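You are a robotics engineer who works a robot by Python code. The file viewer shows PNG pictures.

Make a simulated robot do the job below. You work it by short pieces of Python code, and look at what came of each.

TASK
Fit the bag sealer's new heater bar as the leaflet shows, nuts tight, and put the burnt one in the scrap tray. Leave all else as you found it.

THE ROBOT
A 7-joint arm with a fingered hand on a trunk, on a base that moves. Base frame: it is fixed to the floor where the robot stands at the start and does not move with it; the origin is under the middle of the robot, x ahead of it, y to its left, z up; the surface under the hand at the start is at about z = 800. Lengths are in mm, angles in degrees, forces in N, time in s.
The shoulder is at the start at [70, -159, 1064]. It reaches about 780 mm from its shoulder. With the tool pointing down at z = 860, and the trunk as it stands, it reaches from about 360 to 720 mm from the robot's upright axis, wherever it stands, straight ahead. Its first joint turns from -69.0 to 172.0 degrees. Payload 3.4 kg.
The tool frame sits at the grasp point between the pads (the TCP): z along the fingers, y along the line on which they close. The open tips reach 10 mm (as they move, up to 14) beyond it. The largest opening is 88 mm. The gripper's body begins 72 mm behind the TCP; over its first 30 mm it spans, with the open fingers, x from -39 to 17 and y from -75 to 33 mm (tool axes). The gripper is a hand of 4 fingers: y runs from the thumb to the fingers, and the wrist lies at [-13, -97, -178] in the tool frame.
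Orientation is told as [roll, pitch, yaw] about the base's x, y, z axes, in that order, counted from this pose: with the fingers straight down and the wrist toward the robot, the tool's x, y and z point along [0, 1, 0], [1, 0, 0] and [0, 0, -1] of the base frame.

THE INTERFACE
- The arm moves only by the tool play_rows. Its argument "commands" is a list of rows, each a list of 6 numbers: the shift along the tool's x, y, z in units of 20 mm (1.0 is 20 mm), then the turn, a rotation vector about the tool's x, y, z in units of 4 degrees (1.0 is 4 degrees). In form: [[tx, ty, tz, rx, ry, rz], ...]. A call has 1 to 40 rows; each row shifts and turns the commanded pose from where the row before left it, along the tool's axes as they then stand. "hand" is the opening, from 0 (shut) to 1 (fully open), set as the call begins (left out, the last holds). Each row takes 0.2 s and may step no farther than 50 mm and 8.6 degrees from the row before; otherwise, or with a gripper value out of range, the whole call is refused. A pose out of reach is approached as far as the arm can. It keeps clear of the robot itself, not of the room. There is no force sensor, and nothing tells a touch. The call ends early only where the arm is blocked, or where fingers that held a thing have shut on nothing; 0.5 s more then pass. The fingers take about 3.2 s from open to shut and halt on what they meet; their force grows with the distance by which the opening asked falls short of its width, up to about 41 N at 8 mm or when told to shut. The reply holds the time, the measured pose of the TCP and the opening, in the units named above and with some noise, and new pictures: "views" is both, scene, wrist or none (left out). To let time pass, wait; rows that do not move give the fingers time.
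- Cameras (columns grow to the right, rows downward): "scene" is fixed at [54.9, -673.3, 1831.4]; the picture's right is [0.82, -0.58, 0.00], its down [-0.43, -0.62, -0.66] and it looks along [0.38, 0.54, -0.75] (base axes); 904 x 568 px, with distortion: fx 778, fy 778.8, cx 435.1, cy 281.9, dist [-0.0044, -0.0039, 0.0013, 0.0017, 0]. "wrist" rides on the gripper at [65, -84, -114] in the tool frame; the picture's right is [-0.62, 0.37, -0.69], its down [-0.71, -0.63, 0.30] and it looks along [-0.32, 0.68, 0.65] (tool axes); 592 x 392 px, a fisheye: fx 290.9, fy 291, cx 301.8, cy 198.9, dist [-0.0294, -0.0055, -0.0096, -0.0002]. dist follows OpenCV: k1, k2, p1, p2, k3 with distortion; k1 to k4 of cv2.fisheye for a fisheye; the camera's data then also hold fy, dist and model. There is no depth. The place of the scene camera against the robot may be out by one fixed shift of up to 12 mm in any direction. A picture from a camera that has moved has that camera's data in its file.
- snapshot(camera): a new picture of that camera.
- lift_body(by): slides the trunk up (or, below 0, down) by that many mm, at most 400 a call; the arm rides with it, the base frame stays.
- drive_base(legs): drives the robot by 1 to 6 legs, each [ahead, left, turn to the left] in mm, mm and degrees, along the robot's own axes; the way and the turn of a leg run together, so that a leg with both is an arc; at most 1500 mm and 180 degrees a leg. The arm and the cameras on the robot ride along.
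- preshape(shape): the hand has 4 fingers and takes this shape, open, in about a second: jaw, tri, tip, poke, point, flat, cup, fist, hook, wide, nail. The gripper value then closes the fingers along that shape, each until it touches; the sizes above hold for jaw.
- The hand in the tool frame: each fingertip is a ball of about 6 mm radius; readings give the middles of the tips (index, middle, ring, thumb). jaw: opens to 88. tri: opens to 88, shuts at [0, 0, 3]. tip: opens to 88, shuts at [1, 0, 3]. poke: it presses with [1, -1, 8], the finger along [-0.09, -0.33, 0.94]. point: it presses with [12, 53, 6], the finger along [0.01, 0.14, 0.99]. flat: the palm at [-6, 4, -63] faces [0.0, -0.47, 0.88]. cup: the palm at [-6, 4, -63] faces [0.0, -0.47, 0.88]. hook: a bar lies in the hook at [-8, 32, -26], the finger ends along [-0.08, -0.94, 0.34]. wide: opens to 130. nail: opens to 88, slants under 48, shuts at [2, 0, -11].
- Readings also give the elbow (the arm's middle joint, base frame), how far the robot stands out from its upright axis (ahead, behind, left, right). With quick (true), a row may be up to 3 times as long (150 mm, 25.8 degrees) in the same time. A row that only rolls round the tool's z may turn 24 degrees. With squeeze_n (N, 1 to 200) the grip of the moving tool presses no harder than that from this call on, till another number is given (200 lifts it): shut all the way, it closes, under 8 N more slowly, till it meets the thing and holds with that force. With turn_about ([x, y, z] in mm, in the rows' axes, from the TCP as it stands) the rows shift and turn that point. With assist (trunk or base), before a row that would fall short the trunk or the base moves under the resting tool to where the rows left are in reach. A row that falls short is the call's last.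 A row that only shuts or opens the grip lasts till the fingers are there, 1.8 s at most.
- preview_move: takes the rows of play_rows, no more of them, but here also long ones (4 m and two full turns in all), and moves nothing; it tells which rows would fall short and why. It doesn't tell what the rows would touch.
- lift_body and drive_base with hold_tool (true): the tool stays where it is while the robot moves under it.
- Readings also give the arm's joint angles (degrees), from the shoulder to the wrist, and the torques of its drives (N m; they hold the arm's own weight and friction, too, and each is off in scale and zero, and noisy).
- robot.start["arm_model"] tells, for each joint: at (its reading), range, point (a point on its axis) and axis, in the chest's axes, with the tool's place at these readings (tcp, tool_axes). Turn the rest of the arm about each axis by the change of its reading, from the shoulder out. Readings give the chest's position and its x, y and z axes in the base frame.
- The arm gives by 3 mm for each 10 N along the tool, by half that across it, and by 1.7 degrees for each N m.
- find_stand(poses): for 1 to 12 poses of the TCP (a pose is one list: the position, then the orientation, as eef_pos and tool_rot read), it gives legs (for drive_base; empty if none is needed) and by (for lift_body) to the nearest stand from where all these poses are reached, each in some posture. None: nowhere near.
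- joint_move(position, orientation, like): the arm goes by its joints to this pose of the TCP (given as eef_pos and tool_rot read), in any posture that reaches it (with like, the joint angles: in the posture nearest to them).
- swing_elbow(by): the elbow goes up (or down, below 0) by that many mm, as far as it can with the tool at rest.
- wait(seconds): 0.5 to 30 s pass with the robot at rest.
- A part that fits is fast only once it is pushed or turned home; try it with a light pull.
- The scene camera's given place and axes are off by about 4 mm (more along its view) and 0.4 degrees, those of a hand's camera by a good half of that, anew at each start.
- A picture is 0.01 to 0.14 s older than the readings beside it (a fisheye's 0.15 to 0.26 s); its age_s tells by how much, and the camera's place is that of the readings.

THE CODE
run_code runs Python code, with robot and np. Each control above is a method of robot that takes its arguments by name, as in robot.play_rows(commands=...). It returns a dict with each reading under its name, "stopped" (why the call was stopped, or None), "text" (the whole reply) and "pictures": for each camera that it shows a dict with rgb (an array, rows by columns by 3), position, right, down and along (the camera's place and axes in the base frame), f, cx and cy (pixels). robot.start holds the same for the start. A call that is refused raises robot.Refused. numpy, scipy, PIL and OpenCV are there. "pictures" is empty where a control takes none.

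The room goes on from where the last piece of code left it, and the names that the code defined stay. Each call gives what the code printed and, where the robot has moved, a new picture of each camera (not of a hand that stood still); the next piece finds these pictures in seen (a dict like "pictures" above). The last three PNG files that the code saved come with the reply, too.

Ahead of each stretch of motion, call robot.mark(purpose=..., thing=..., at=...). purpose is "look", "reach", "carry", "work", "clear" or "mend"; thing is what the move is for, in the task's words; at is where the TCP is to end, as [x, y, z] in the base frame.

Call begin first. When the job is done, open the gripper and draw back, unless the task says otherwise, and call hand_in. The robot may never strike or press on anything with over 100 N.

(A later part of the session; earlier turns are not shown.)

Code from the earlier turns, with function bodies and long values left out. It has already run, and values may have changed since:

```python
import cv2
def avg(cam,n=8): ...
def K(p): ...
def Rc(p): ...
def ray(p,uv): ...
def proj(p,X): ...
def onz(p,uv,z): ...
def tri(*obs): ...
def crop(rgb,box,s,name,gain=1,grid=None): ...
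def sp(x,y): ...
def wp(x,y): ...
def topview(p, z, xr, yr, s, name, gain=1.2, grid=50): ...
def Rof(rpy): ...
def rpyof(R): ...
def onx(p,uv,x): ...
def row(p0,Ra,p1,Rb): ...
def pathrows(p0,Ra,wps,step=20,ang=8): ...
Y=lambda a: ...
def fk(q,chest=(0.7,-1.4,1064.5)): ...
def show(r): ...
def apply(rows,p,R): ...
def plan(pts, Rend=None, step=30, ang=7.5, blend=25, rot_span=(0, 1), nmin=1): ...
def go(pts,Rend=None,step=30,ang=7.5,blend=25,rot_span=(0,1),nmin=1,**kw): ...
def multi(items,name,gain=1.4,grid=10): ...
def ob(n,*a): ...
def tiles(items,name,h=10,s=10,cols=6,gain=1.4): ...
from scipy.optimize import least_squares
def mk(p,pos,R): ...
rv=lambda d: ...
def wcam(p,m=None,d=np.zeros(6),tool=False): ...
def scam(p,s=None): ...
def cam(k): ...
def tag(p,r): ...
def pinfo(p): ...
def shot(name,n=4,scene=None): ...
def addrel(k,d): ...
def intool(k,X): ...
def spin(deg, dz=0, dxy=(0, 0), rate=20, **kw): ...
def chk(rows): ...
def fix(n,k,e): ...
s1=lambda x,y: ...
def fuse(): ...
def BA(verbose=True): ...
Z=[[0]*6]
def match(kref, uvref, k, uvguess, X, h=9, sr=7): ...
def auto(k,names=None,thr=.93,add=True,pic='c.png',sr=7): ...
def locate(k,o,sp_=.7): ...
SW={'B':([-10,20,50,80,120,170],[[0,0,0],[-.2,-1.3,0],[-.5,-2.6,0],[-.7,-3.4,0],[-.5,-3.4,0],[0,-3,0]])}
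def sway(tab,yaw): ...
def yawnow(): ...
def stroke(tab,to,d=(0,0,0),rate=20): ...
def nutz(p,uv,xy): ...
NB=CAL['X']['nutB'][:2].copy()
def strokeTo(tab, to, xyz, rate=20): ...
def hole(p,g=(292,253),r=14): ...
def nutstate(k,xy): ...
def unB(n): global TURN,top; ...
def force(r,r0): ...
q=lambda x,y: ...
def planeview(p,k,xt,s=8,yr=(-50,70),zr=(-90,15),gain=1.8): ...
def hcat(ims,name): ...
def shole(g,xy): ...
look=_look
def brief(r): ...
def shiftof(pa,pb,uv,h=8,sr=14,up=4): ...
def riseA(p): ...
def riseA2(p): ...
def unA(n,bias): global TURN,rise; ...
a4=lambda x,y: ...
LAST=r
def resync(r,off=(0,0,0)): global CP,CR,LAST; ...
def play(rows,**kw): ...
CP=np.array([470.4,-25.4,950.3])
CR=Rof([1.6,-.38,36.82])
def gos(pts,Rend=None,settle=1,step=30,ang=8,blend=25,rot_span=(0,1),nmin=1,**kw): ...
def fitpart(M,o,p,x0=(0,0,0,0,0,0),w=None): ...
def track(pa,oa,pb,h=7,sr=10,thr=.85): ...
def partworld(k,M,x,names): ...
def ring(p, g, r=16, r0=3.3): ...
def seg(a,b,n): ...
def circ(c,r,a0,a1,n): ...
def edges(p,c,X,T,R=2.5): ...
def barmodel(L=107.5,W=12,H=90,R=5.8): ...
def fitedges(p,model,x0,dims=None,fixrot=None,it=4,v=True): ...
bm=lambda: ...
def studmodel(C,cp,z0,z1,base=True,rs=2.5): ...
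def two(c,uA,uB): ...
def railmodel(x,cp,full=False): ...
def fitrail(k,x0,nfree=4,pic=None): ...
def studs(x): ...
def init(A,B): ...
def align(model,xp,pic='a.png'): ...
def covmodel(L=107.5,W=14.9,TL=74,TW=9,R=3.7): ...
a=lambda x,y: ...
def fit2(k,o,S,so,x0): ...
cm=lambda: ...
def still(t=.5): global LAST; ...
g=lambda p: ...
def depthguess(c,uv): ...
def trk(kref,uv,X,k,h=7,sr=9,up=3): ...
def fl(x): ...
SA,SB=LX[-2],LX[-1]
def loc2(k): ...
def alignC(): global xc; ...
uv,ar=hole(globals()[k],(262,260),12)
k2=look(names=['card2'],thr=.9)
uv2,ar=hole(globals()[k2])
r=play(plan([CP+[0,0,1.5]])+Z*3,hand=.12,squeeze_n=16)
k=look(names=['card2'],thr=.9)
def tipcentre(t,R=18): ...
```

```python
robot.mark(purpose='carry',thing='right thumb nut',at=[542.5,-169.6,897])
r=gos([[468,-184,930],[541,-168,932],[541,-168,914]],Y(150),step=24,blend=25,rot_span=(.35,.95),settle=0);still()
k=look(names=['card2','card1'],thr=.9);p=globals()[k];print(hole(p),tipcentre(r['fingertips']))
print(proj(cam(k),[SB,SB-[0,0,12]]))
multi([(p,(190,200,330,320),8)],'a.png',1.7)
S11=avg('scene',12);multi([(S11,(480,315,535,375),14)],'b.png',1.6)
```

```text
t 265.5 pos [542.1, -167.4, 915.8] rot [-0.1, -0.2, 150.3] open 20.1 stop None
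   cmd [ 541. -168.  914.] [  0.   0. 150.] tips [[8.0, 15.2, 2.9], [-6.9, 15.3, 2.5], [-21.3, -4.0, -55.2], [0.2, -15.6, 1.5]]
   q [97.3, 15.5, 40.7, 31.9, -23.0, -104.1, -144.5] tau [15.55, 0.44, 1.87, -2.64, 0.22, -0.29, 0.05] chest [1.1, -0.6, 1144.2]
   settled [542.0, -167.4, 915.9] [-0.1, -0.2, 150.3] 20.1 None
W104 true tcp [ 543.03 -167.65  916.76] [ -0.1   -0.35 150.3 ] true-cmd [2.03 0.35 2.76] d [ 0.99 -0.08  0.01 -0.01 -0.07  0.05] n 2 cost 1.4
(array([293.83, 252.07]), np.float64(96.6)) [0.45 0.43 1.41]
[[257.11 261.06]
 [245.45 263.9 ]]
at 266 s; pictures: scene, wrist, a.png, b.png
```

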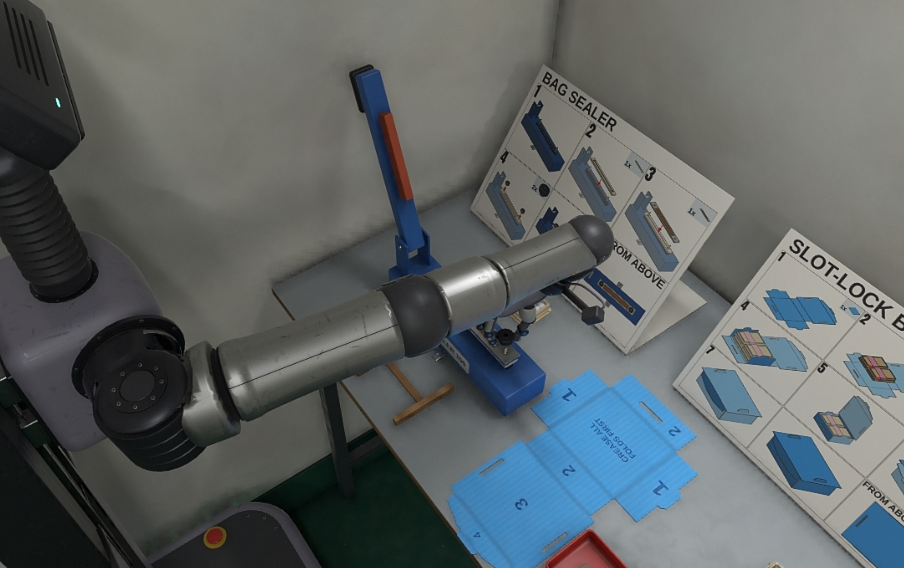

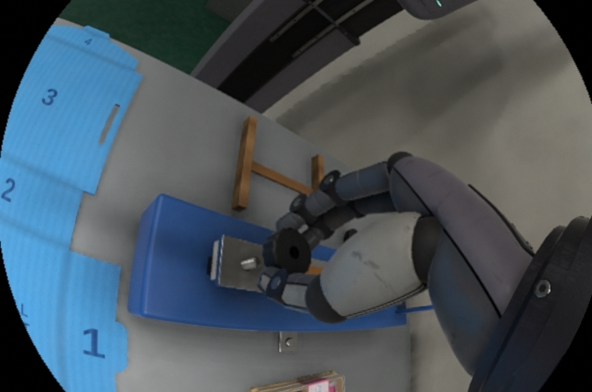

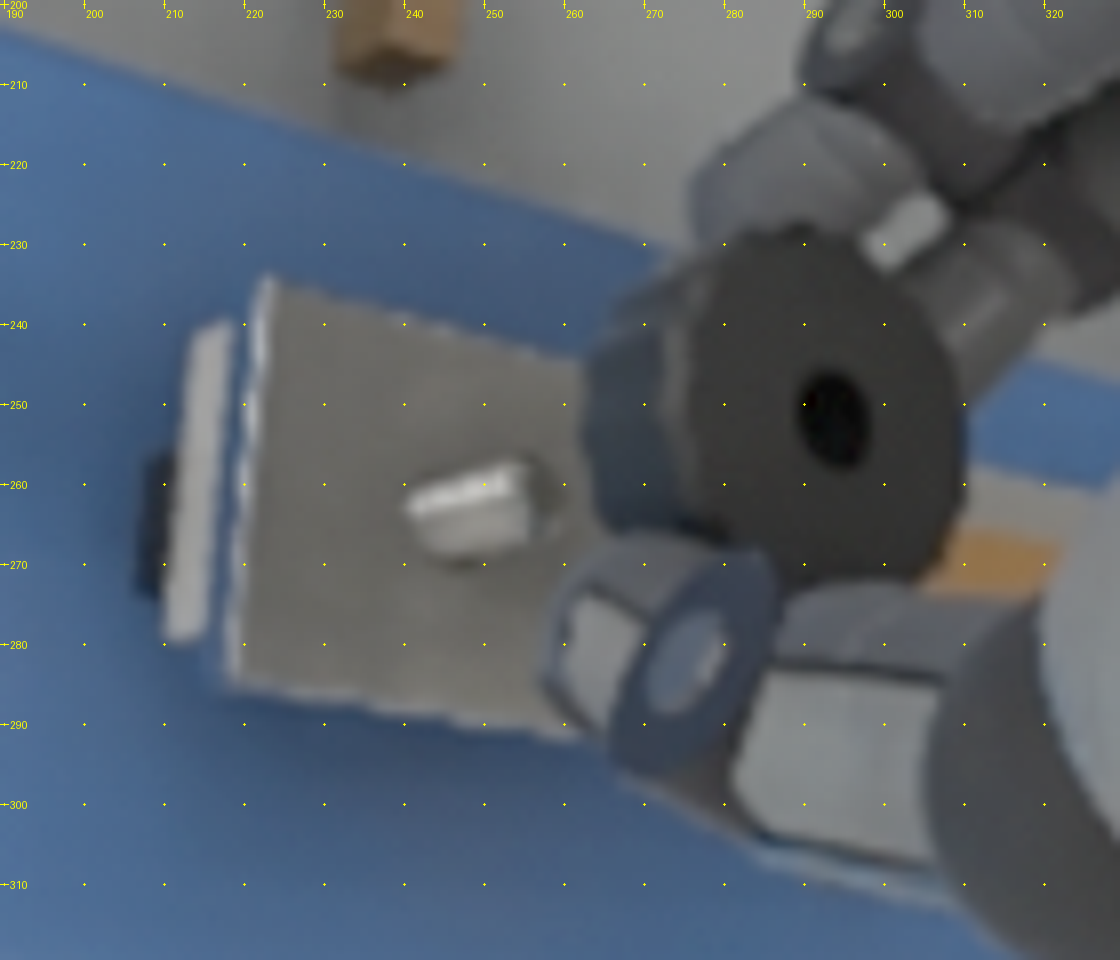

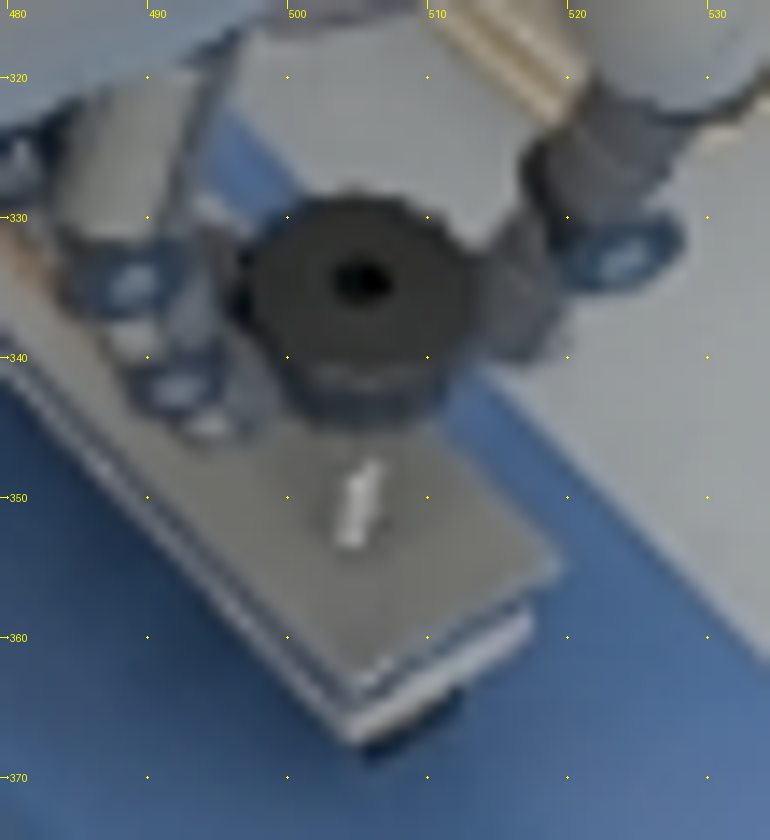

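```python
def sholeuv(p,g):
    a=p['rgb'].astype(float).mean(2);r=4;u0,v0=int(round(g[0]))-r,int(round(g[1]))-r;w=a[v0:v0+2*r+1,u0:u0+2*r+1]
    b=cv2.GaussianBlur(w,(0,0),.8);i,j=np.unravel_index(b.argmin(),b.shape);V,U=np.mgrid[:w.shape[0],:w.shape[1]];dd=np.hypot(U-j,V-i)
    bg=np.median(w[(dd>3)&(dd<5)]);m=np.clip((bg-w)/(bg-b.min())-.2,0,1)*(dd<3.3)
    return np.array([(m*U).sum()/m.sum()+u0,(m*V).sum()/m.sum()+v0])
def offs(k,studuv,S,suv,ref):
    c=cam(k);cs=scam(S);hu=hole(globals()[k])[0]
    d0=ray(c,studuv)[:2];d0/=np.linalg.norm(d0);n1=np.array([-d0[1],d0[0]]);d1=ray(c,hu)[:2];d1/=np.linalg.norm(d1)
    e1=n1@d1*np.linalg.norm(np.array(ref)-c['position'][:2])
    s0=np.array(ref)-cs['position'][:2];L=np.linalg.norm(s0);s0/=L;n2=np.array([-s0[1],s0[0]]);d2=ray(cs,suv)[:2];d2/=np.linalg.norm(d2);e2=n2@d2*L
    e=np.linalg.solve([n1,n2],[e1,e2]);print('wrist side',n1,round(e1,2),'scene side',n2,round(e2,2),'nut-stud',e,'tri',tri((c,hu),(cs,suv)));return e
REFB=(542.44,-169.74)
suv=sholeuv(S11,(505.3,334.7));print(suv)
e=offs('W104',(256.3,261.8),S11,suv,REFB);e=offs('W104',(244.8,264.6),S11,suv,REFB)
```

```text
[505.37 334.61]
wrist side [-0.93 -0.37] 0.11 scene side [-0.72  0.69] 1.79 nut-stud [-0.81  1.73] tri (array([ 542.1, -167.5,  921.5]), array([0., 0.]))
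wrist side [-0.93 -0.37] 0.13 scene side [-0.72  0.69] 1.79 nut-stud [-0.82  1.72] tri (array([ 542.1, -167.5,  921.5]), array([0., 0.]))
at 266 s; pictures: none, as the robot has not moved
```

```python
r=gos([CP+[.8,-1.7,-11]],step=5,settle=0);still()
def studfrom(kref,uvref,k,pts,zc=881):
    # follow the stud's foot by the cover's corners
    c0,c1=cam(kref),cam(k);X=onz(c0,uvref,zc);sh=[]
    for u in pts:
        Xc=onz(c0,u,zc);m,q=match(kref,u,k,proj(c1,Xc),Xc,h=7,sr=6)
        if q>.8:sh.append(onz(c1,m,zc)-Xc)
    print('corner shifts',np.round(sh,2).tolist());return proj(c1,X+np.mean(sh,0))
def checkB(g):
    k=look(names=['card2','card1'],thr=.9);p=globals()[k];S=avg('scene',12)
    su=studfrom('W104',(244.8,264.6),k,[(224,236),(220,284)]);print(su,hole(p))
    e=offs(k,su,S,sholeuv(S,g),REFB)
    multi([(p,(215,215,325,305),7),(S,(485,322,530,372),11)],'a.png',1.7);return e
e=checkB((505.3,339.5))
```

```text
t 266.9 pos [543.9, -170.5, 905.6] rot [-0.1, -0.3, 150.3] open 20.1 stop None
   cmd [ 541.8 -169.7  903. ] [  0.   0. 150.] tips [[8.0, 15.2, 2.9], [-6.9, 15.3, 2.5], [-21.3, -4.0, -55.2], [0.2, -15.6, 1.5]]
   q [94.9, 14.5, 40.5, 28.4, -23.1, -104.7, -145.9] tau [14.88, -0.4, 1.77, -3.03, 0.18, -0.42, -0.01] chest [1.2, -0.6, 1144.2]
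   settled [543.9, -170.4, 905.6] [-0.1, -0.2, 150.3] 20.1 None
W105 true tcp [ 544.37 -170.25  906.17] [ -0.09  -0.23 150.37] true-cmd [ 2.57 -0.55  3.17] d [ 1.1   0.47 -0.08  0.04 -0.08  0.06] n 2 cost 1.7
corner shifts [[-0.52, 0.56, 0.0], [0.23, 0.53, 0.0]]
[259.62 260.59] (array([293.85, 252.07]), np.float64(96.2))
wrist side [-0.93 -0.37] -0.08 scene side [-0.72  0.69] -0.88 nut-stud [ 0.42 -0.83] tri (array([ 543.3, -170.1,  910.6]), array([0.2, 0.2]))
at 267 s; pictures: scene, wrist, a.png
```

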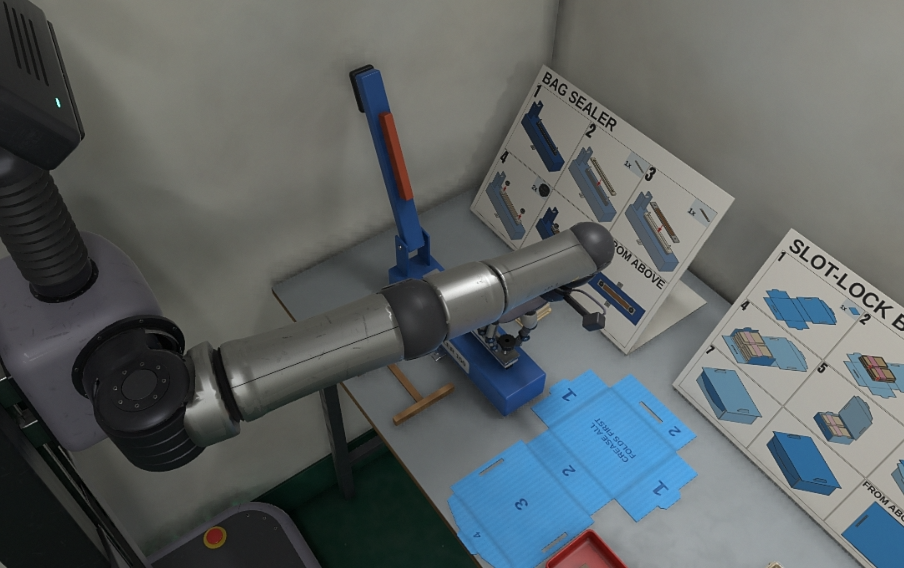

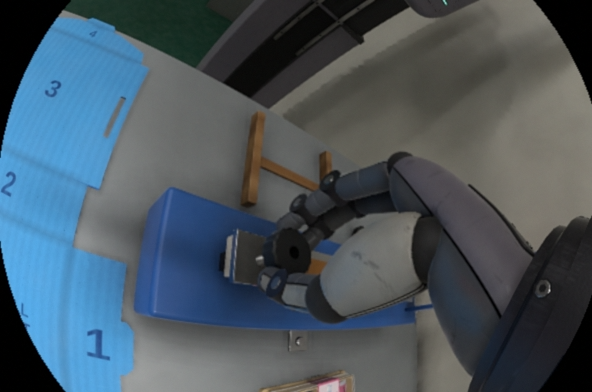

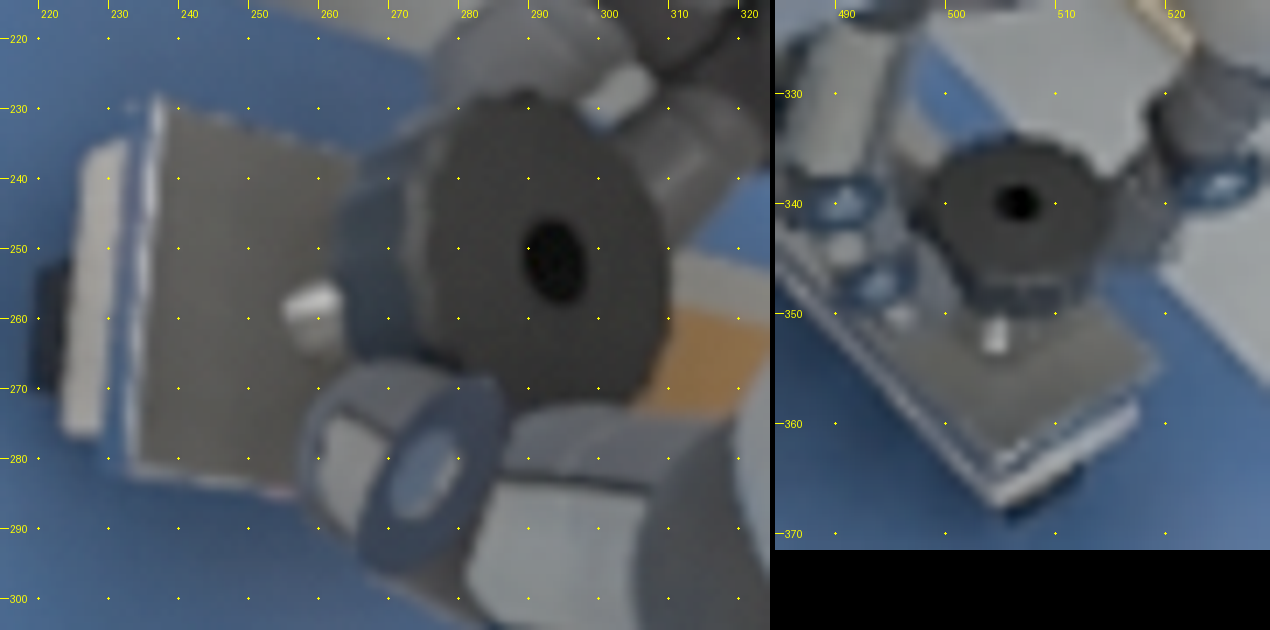

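```python
r0=LAST
r=gos([CP+[-.4,.8,-.8],CP+[-.4,.8,-6]],step=2,blend=.5,settle=1)
print(force(r,r0));e=checkB((505.8,342))
```

```text
t 269.0 pos [543.9, -169.1, 898.9] rot [-0.1, -0.2, 150.3] open 19.9 stop None
   cmd [ 541.4 -168.9  897. ] [  0.   0. 150.] tips [[6.7, 16.3, 2.7], [-6.9, 15.3, 2.5], [-21.3, -4.0, -55.2], [1.3, -16.4, 1.3]]
   q [94.5, 14.5, 40.5, 29.0, -23.0, -103.7, -145.8] tau [15.31, 0.07, 1.69, -2.59, 0.36, -0.31, 0.0] chest [1.1, -0.8, 1144.2]
[-0.03 -0.56  0.14]
W106 true tcp [ 543.77 -168.56  899.72] [ -0.19  -0.23 150.34] true-cmd [2.37 0.34 2.72] d [ 0.97  0.08 -0.02  0.   -0.06  0.03] n 2 cost 1.3
corner shifts [[-0.72, 0.13, 0.0], [0.44, -0.14, 0.0]]
[263.13 259.17] (array([293.72, 251.61]), np.float64(95.0))
wrist side [-0.93 -0.37] -0.11 scene side [-0.72  0.69] 0.58 nut-stud [-0.16  0.68] tri (array([ 542.5, -168.7,  904.4]), array([0.2, 0.2]))
at 269 s; pictures: scene, wrist, a.png
```

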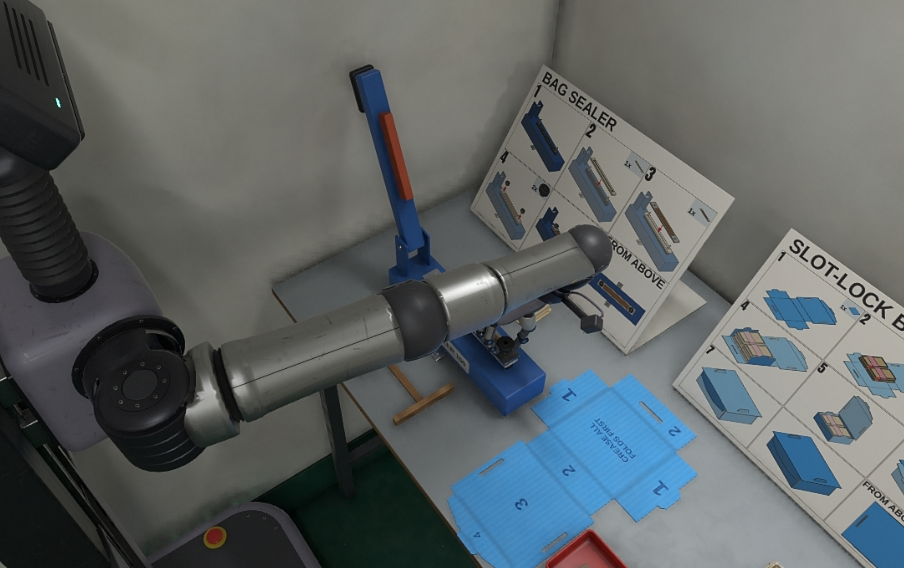

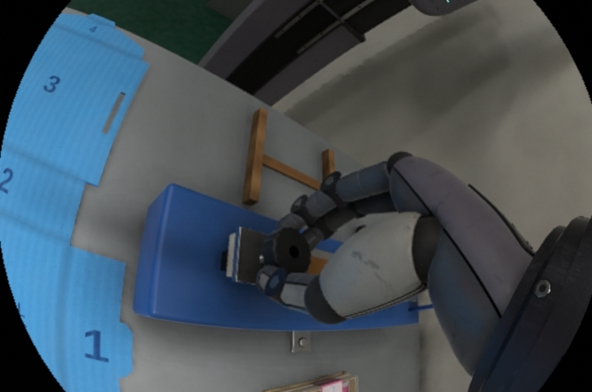

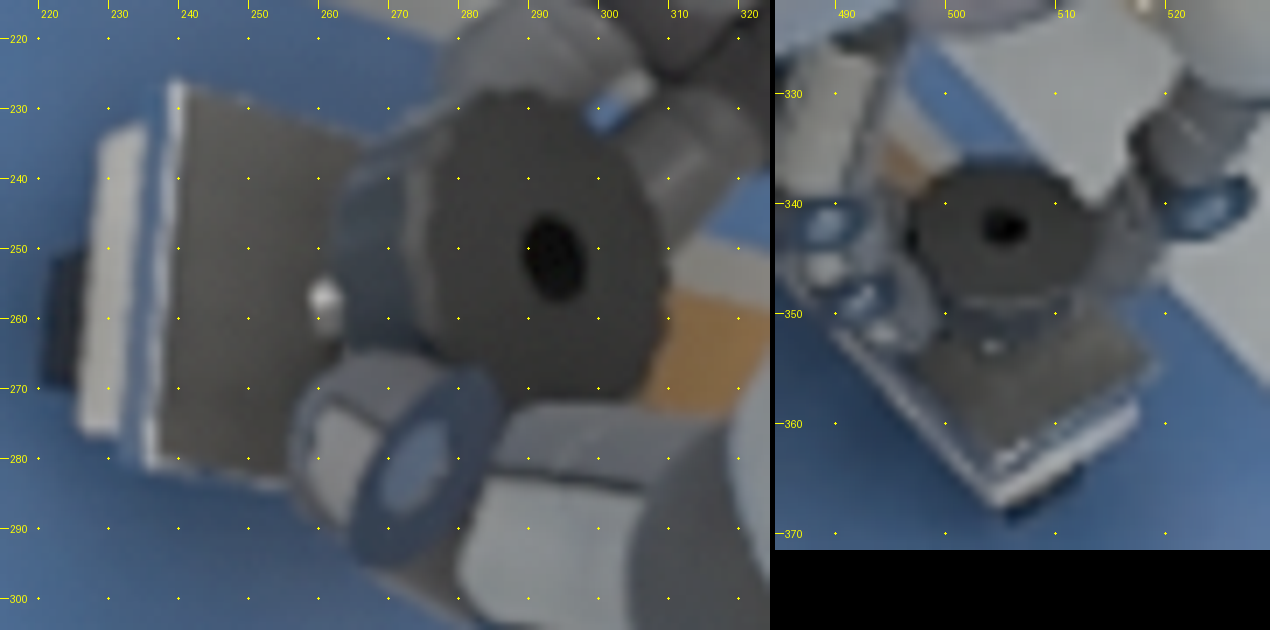

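```python
print(CP, rpyof(CR))
print(SW)
print(LAST['text'])
```

```text
[ 541.4 -168.9  897. ] [  0.   0. 150.]
{'B': ([-20, -10, 20, 50, 80, 120, 160], [[0.6, 0, 0], [0.6, -0.2, 0], [0.4, -1.4, 0], [0.1, -2.4, 0], [-0.1, -2.9, 0], [0.3, -2.5, 0], [0.9, -1.2, 0]]), 'A': ([-20, 25, 60, 90, 150], [[0.9, -2.2, 0], [0.7, -1.3, 0], [0.7, -2.2, 0], [0.9, -2.2, 0], [2, -1, 0]]), 'Ab': ([-20, 25, 60, 90, 120, 150], [[0.9, -2.2, 0], [0.7, -1, 0], [0.7, -0.2, -2], [0.9, -0.2, -3], [1.4, 0, -2], [2, -1, 0]])}
clock: 269.0
eef_pos: [543.9, -169.1, 898.9]
tool_rot: [-0.1, -0.2, 150.3]
opening: 19.9
shape: tri
fingertips: [[6.7, 16.3, 2.7], [-6.9, 15.3, 2.5], [-21.3, -4.0, -55.2], [1.3, -16.4, 1.3]]
joint angles: [94.5, 14.5, 40.5, 29.0, -23.0, -103.7, -145.8]
joint torques: [15.31, 0.07, 1.69, -2.59, 0.36, -0.31, 0.0]
elbow: [345.0, -211.5, 1145.3]
joints allow a turn about the tool's z of: [170.0, -30.0]
trunk travel left (down, up): [-767.0, 73.0]
robot x, y, heading: [1.1, -0.5, -0.2]
stands out: [683.0, 225.0, 226.0, 297.0]
chest position: [1.1, -0.8, 1144.2]
chest axes: [[1.0, 0.0, -0.0012], [0.0, 1.0, 0.0012], [0.0012, -0.0012, 1.0]]
at 269 s; pictures: none, as the robot has not moved
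```

```python
k=look(names=['card2','card1'],thr=.9);p=globals()[k];S=avg('scene',12)
print(hole(p))
multi([(p,(150,130,450,350),3),(S,(465,312,550,385),9)],'a.png',1.5)
```

```text
W107 true tcp [ 543.77 -168.56  899.72] [ -0.19  -0.23 150.34] true-cmd [2.37 0.34 2.72] d [ 0.97  0.09 -0.02  0.   -0.06  0.03] n 2 cost 1.3
(array([293.73, 251.65]), np.float64(95.1))
at 269 s; pictures: a.png
```

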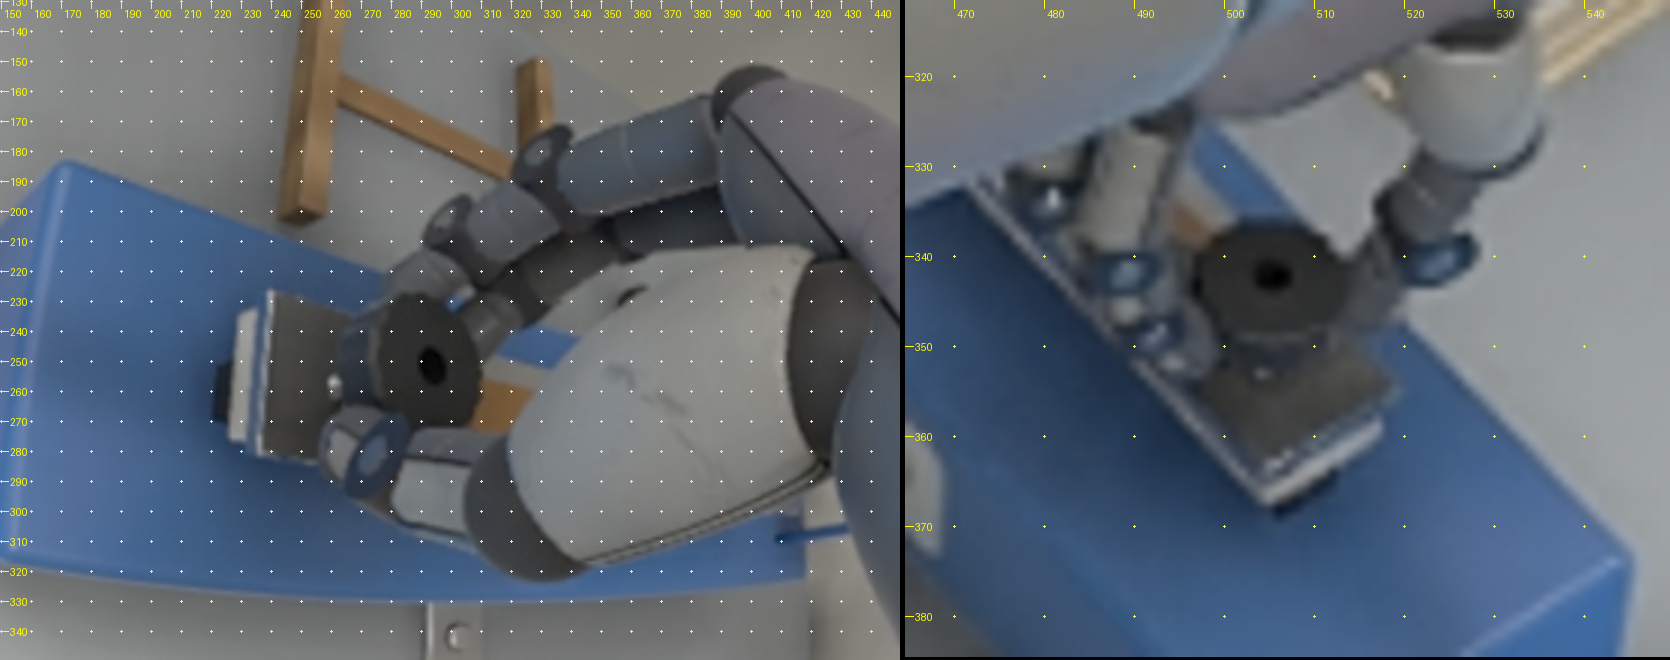

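```python
r0=LAST
robot.mark(purpose="carry",thing="right thumb nut",at=[543.8,-169.2,895])
r=gos([CP+[0,-.4,-4.5]],settle=1,step=2);r=still();brief(r);print('force',force(r,r0))
k=look(names=['card2','card1'],thr=.9);p=globals()[k];S=avg('scene',12)
nutstate(k,NB[:2]);print(shole((505,343),REFB[:2]))
multi([(p,(200,190,380,320),5),(S,(475,320,540,380),11)],'a.png',1.5)
```

```text
t 270.2 pos [543.9, -170.0, 896.3] rot [-0.1, -0.1, 150.2] open 20.0 stop None
   cmd [ 541.4 -169.3  892.5] [  0.   0. 150.] tips [[7.0, 15.6, 3.0], [-6.9, 15.3, 2.5], [-21.3, -4.0, -55.2], [1.3, -16.4, 1.3]]
   q [93.7, 14.1, 40.4, 27.8, -23.0, -103.9, -146.2] tau [14.2, -0.18, 1.94, -2.11, 0.57, -0.17, -0.07] chest [0.8, -0.9, 1144.2]
   settled [543.9, -170.1, 896.3] [-0.1, -0.1, 150.2] 19.5 None
t 270.7 [543.9, -170.1, 896.3] [-0.1, -0.1, 150.2] open 19.5 tau [14.34, -0.57, 1.78, -2.42] tips [[7.7, 14.8, 3.1], [-6.9, 15.3, 2.5], [0.5, -16.3, 1.7]] None
force [-0.14 -1.35  1.57]
W108 true tcp [ 543.9  -168.9   896.43] [ -0.09  -0.26 150.25] true-cmd [2.5  0.4  3.93] d [ 0.44  0.36 -0.05  0.03 -0.03  0.02] n 2 cost 0.4
   hole [293.79 251.97] 96.4 nut top [ 543.07 -169.24  901.61] in tool [ 0.69  0.58 -5.18]
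[ 542.33 -169.63  901.94]
at 271 s; pictures: scene, wrist, a.png
```

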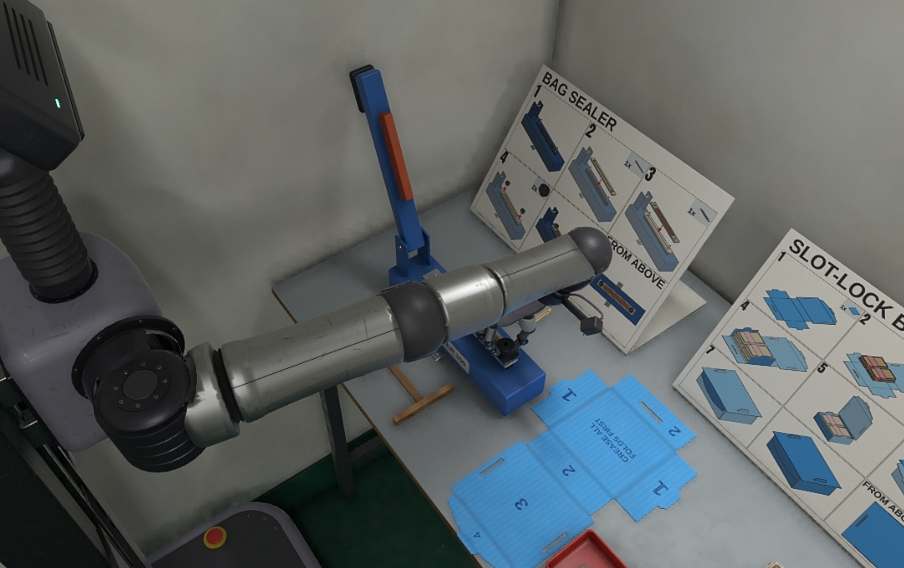

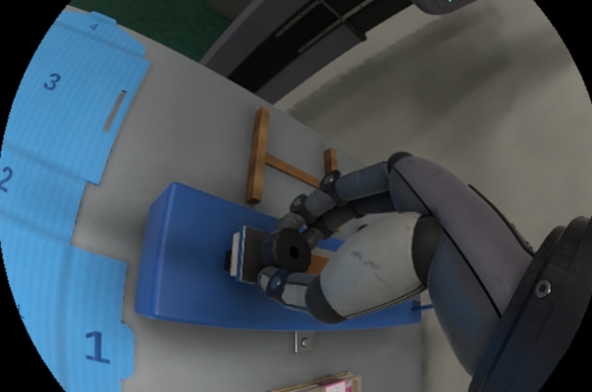

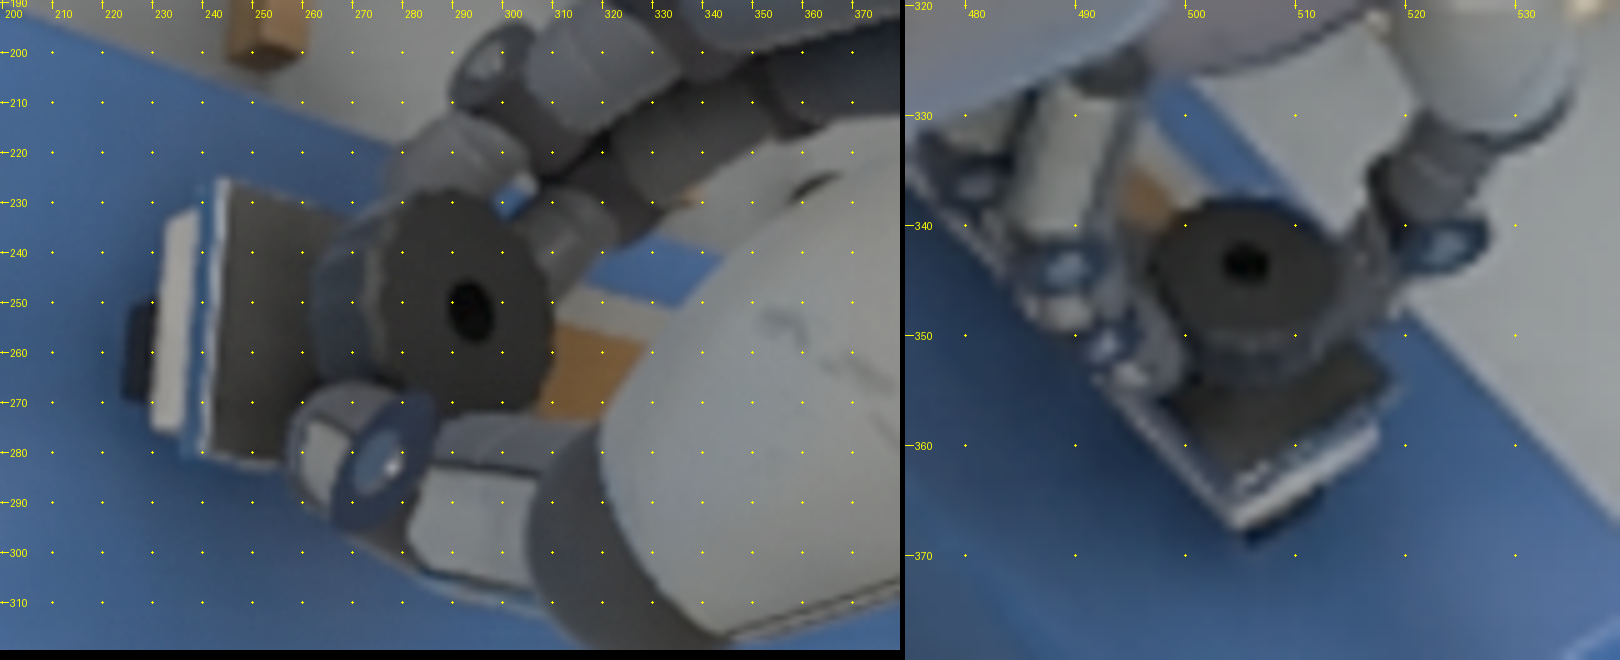

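```python
for i in range(55,109):
    k='W%d'%i
    if k in globals():
        p=globals()[k]
        try:
            c=cam(k)
            print(k,[kk for kk in p.keys()] if i==108 else '',p['ep'].round(1),p.get('CP'),rpyof(p['tR']).round(0),p.get('true'))
        except Exception as e: print(k,e)
```

```text
W55  [472.4 -26.1 871.7] [471.4 -25.6 870.7] [ 2. -0. 37.] None
W56  [470.5 -25.7 951.1] [469.5 -25.2 950.1] [ 2. -0. 37.] None
W57  [542.1 -80.8 902.5] [540.5 -79.5 902. ] [ 0. -0.  0.] None
W58  [542.5 -77.7 881.4] [540.3 -78.3 880.7] [ 0. -0.  0.] None
W59  [542.4 -78.7 881.8] [540.3 -78.3 879.9] [ 0. -0.  0.] None
W60  [542.5 -78.4 907.5] [540.3 -78.3 905.9] [ 0. -0.  1.] None
W61  [372.8 -77.5 829.8] [370.3 -77.  829. ] [ 0. -0.  0.] None
W62  [369.5 -76.8 818.4] [368.3 -77.  816.8] [ 0. -0.  0.] None
W63  [370.4 -77.7 817.2] [369.  -77.  815.2] [ 0. -0.  0.] None
W64  [370.6 -77.2 838.5] [369.3 -77.  838. ] [ 0. -0.  0.] None
W65  [542.3 -79.  893.2] [540.1 -79.6 892. ] [ 0. -0. -0.] None
W66  [540.6 -79.6 878. ] [540.2 -79.4 874.8] [ 0. -0. -0.] None
W67  [540.6 -79.6 877.7] [540.2 -79.4 874.8] [ 0. -0. -0.] None
W68  [540.7 -79.8 912.9] [540.2 -79.4 910.8] [ 0. -0. -0.] None
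W69  [ 442.2 -552.   867.1] [ 439. -552.  865.] [-0. -0. -0.] None
W70  [ 442.2 -569.3  813.3] [ 439.7 -569.   810.5] [0. 0. 1.] None
W71  [ 440.2 -569.8  813.3] [ 436.7 -569.   808.2] [ 0. -0.  1.] None
W72  [ 438.8 -569.7  852.4] [ 438. -569.  850.] [ 0. -0.  1.] None
W73  [ 424.1 -111.4  838. ] [ 421.3 -109.5  837. ] [-0.  0. -2.] None
W74  [ 422.3 -110.8  820.3] [ 421.  -110.5  818.2] [ 0.  0. -3.] None
W75  [ 421.9 -110.7  850.7] [ 421.  -110.5  848.2] [ 0.  0. -3.] None
W76  [542.4 -79.1 904.8] [540.3 -78.6 902. ] [ 1. -0. -1.] None
W77  [542.1 -78.2 899. ] [539.8 -77.9 897. ] [ 1.  0. -0.] None
W78  [540.1 -76.4 899.7] [538.7 -77.8 897. ] [ 1. -0. -0.] None
W79  [541.4 -77.8 894. ] [538.5 -77.7 892. ] [ 1. -0. -0.] None
W80  [541.3 -77.7 894. ] [539.4 -77.7 892. ] [ 1. -0. -1.] None
W81  [542.7 -76.9 893.2] [540.5 -77.7 892.5] [ 1.  0. -1.] None
W82  [542.4 -77.5 884.4] [540.2 -77.7 882.5] [ 1.  0. -1.] None
W83  [541.8 -77.3 875.2] [539.9 -78.2 871.5] [ 1. -0. -1.] None
W84  [541.4 -77.5 873.6] [539.9 -78.2 871.5] [ 1.  0. -1.] None
W85  [370.2 -79.2 834.7] [368.6 -78.5 832. ] [-0. -0. -0.] None
W86  [370.2 -79.8 818.8] [369.4 -78.5 816.5] [-0. -0. -0.] None
W87  [370.8 -77.6 816.5] [369.6 -78.5 814.6] [-0. -0. -0.] None
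W88  [371.1 -79.4 839.7] [369.6 -78.5 836.6] [-0. -0. -0.] None
W89  [371.1 -79.4 839.7] [369.6 -78.5 836.6] [-0. -0. -0.] None
W90  [388.3 -78.  816.9] [386.5 -78.5 815. ] [ -0.   0. -22.] None
W91  [404.2 -78.8 812.6] [403.5 -78.5 811.5] [-0. -0. -8.] None
W92  [393.  -79.9 822.1] [392.2 -79.2 818.5] [-0. -0.  2.] None
W93  [398.4 -80.2 819.7] [396.8 -79.5 817.2] [-0.  0.  3.] None
W94  [398.4 -80.1 819.6] [396.8 -79.5 817.2] [-0.  0.  3.] None
W95  [398.6 -80.3 836.3] [396.8 -79.5 833.2] [-0.  0.  3.] None
W96  [539.8 -79.5 902.2] [539.  -79.5 900.5] [-0. -0.  1.] None
W97  [541.5 -79.1 899.4] [540.2  -78.85 898.5 ] [-0. -0. -0.] None
W98  [543.3 -78.7 895.5] [540.8  -79.35 893.  ] [-0. -0. -0.] None
W99  [542.8 -79.5 881.6] [540.2  -79.55 878.2 ] [-0. -1. -0.] None
W100  [541.5 -79.3 880.6] [540.2  -79.55 878.2 ] [-0. -0. -0.] None
W101  [ 470.7 -182.3  833.1] [ 469.5 -183.   830. ] [-0. -0. 90.] None
W102  [ 471.  -183.9  810.9] [ 469.3 -183.9  808.5] [ 0.  0. 90.] None
W103  [ 472.3 -184.9  812.1] [ 469.3 -183.9  810. ] [-0.  0. 90.] None
W104  [ 542.  -167.4  915.9] [ 541. -168.  914.] [ -0.  -0. 150.] None
W105  [ 543.9 -170.4  905.6] [ 541.8 -169.7  903. ] [ -0.  -0. 150.] None
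W106  [ 543.9 -169.1  898.9] [ 541.4 -168.9  897. ] [ -0.  -0. 150.] None
W107  [ 543.9 -169.1  898.9] [ 541.4 -168.9  897. ] [ -0.  -0. 150.] None
W108 ['position', 'right', 'down', 'along', 'f', 'cx', 'cy', 'fy', 'dist', 'model', 'age_s', 'rgb', 'ep', 'eR', 'tips', 'CP', 'CR', 'tR', 'tp', 'o'] [ 543.9 -170.1  896.3] [ 541.4 -169.3  892.5] [ -0.  -0. 150.] None
at 271 s; pictures: none, as the robot has not moved
```

```python
SW['B2']=([-20,65,155],[[2.5,.5,0],[1.55,.6,0],[.85,-.26,0]])
robot.mark(purpose="work",thing="right thumb nut",at=[542.3,-169.6,895])
r=play(strokeTo('B2',65,[NB[0],NB[1],890.8],14));brief(r);print('force',force(r,r0))
print(hole(robot.snapshot(camera='wrist')['pictures']['wrist']))
```

```text
t 272.8 pos [541.4, -170.4, 893.9] rot [0.2, -0.5, 64.7] open 19.7 stop None
   cmd [ 540.7 -170.2  890.8] [-0.  0. 65.] tips [[6.4, 14.8, 3.7], [-7.9, 15.0, 4.0], [-21.3, -4.0, -55.2], [-1.3, -15.9, 1.8]]
   q [120.1, 40.2, 26.9, 85.5, -10.0, -34.3, -79.2] tau [10.29, -2.04, 2.69, -0.77, 0.25, -0.15, 0.07] chest [0.3, -1.0, 1144.2]
t 272.8 [541.4, -170.4, 893.9] [0.2, -0.5, 64.7] open 19.7 tau [10.29, -2.04, 2.69, -0.77] tips [[6.4, 14.8, 3.7], [-7.9, 15.0, 4.0], [-1.3, -15.9, 1.8]] None
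force [-3.11 -6.64 10.06]
(array([296.29, 252.58]), np.float64(99.9))
at 273 s; pictures: scene, wrist
```

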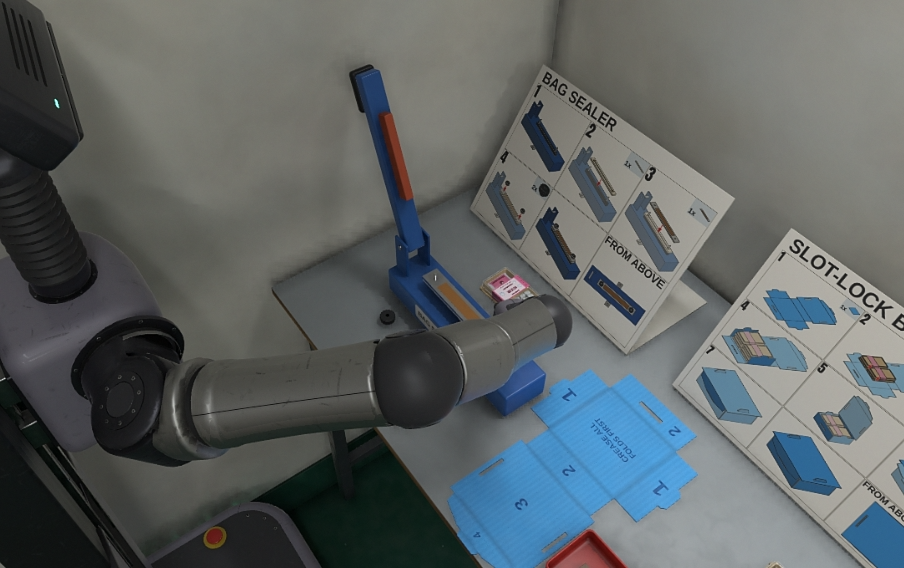

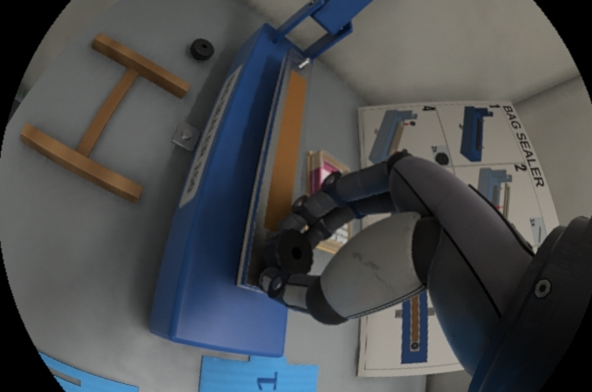

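```python
SW['B2']=([-20,65,155],[[1.8,.5,0],[.6,.8,0],[.85,-.26,0]])
r=play(strokeTo('B2',-15,[NB[0],NB[1],890.8],18));r=still();brief(r)
k=look(names=['card2','card1','tab','tab2','calc','leaf'],thr=.9);p=globals()[k];S=avg('scene',12)
nutstate(k,NB[:2]);print(shole((505,343),REFB[:2]))
multi([(p,(200,190,380,320),5),(S,(475,320,540,380),11)],'a.png',1.5)
```

```text
t 274.6 pos [540.9, -170.6, 893.5] rot [0.4, -0.2, -15.2] open 20.3 stop None
   cmd [ 540.5 -170.1  890.8] [ -0.  -0. -15.] tips [[6.4, 14.8, 3.7], [-6.9, 14.9, 2.2], [-21.3, -4.0, -55.2], [0.8, -14.9, 1.9]]
   q [134.9, -2.0, -1.1, 108.8, 37.1, 12.4, -22.2] tau [10.03, 0.15, -0.71, -2.23, 0.11, 0.17, 0.0] chest [0.2, -0.1, 1145.5]
   settled [541.0, -170.6, 893.6] [0.4, -0.2, -15.2] 19.9 None
t 275.1 [541.0, -170.6, 893.6] [0.4, -0.2, -15.2] open 19.9 tau [9.78, 0.08, -0.65, -2.17] tips [[6.6, 15.7, 2.6], [-6.9, 14.9, 2.2], [0.8, -14.9, 1.9]] None
W109 true tcp [ 541.53 -170.65  894.78] [  0.34  -0.4  -15.08] true-cmd [ 1.01 -0.57  3.98] d [-0.19 -0.02 -0.08  0.01  0.01  0.15] n 3 cost 0.8
   hole [294.66 250.62] 96.8 nut top [ 542.38 -169.47  901.29] in tool [ 1.4   0.55 -6.49]
[ 541.14 -168.5   900.61]
at 275 s; pictures: scene, wrist, a.png
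```

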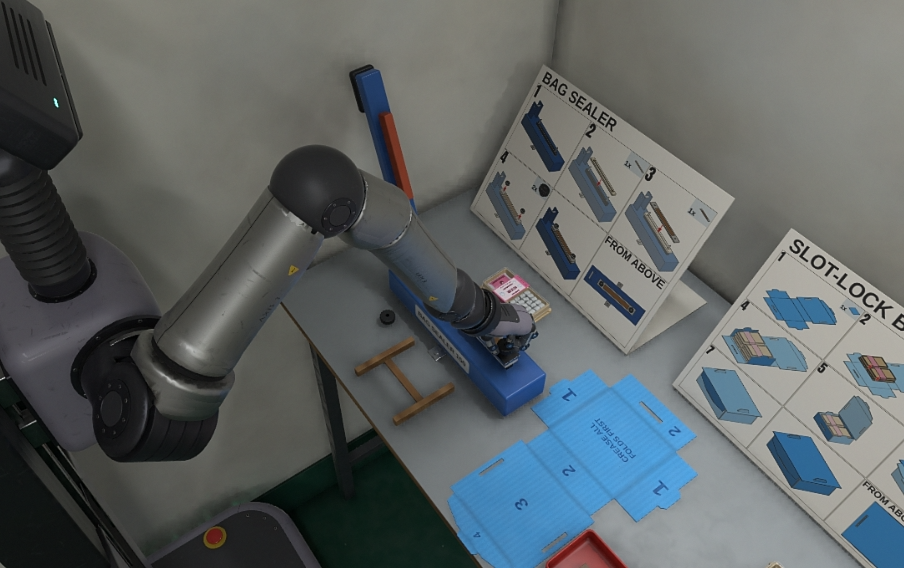

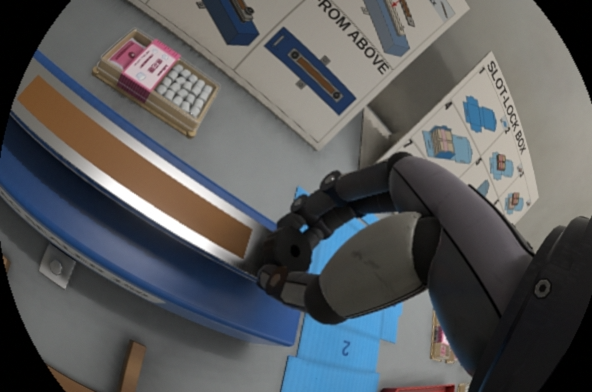

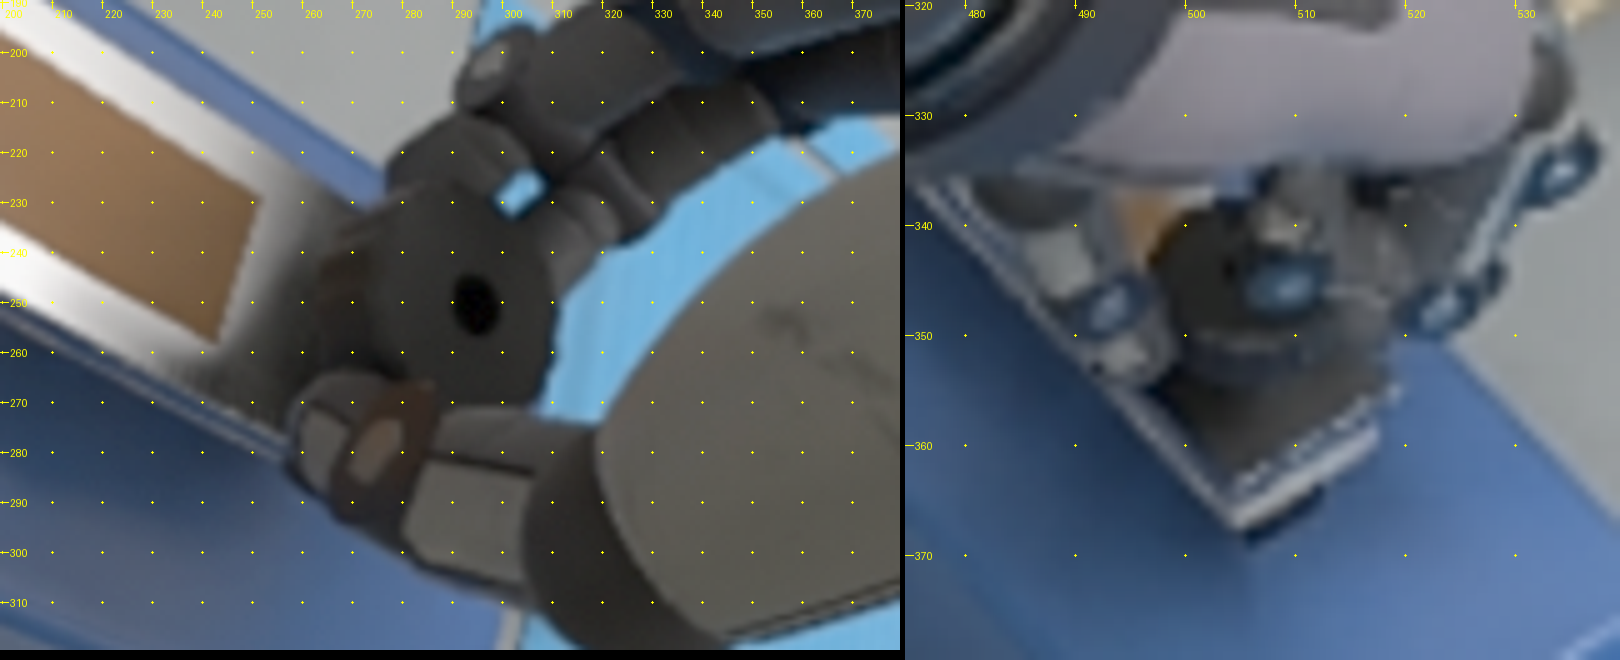

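```python
robot.mark(purpose="work",thing="right thumb nut",at=[542.3,-169.6,895])
r=play(Z+strokeTo('B2',152,[NB[0],NB[1],893.0],23),hand=35/88);r=still();brief(r)
k=look(names=['card2','card1'],thr=.9);p=globals()[k];S=avg('scene',12)
nutstate(k,NB[:2]);print(shole((505,343),REFB[:2]))
multi([(p,(200,190,380,320),5),(S,(475,320,540,380),11)],'a.png',1.5)
```

```text
t 278.5 pos [542.2, -169.2, 894.1] rot [0.0, -0.1, 151.9] open 36.1 stop None
   cmd [ 541.4 -169.3  893. ] [  0.   0. 152.] tips [[7.4, 22.8, 3.0], [-6.5, 23.9, 2.9], [-20.8, -6.2, -47.1], [-0.4, -24.3, 1.8]]
   q [92.7, 13.5, 42.1, 25.9, -25.3, -105.3, -147.6] tau [14.62, -0.34, 1.39, -2.94, 0.12, -0.48, -0.05] chest [0.4, -1.6, 1144.2]
   settled [542.2, -169.2, 894.1] [0.2, -0.1, 151.9] 36.1 None
t 279.0 [542.2, -169.2, 894.1] [0.2, -0.1, 151.9] open 36.1 tau [15.42, 0.4, 1.5, -2.54] tips [[7.4, 22.8, 3.0], [-6.5, 23.9, 2.9], [-0.4, -24.3, 1.8]] None
W110 true tcp [ 544.12 -169.03  894.75] [  0.   -0.1 151.9] true-cmd [2.71 0.31 1.75] d [ 1.32  0.01 -0.14  0.01 -0.07  0.06] n 2 cost 1.9
   hole [295.23 250.54] 97.0 nut top [ 542.73 -169.35  900.93] in tool [ 0.94  1.08 -6.18]
[ 542.4  -169.7   901.58]
at 279 s; pictures: scene, wrist, a.png
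```

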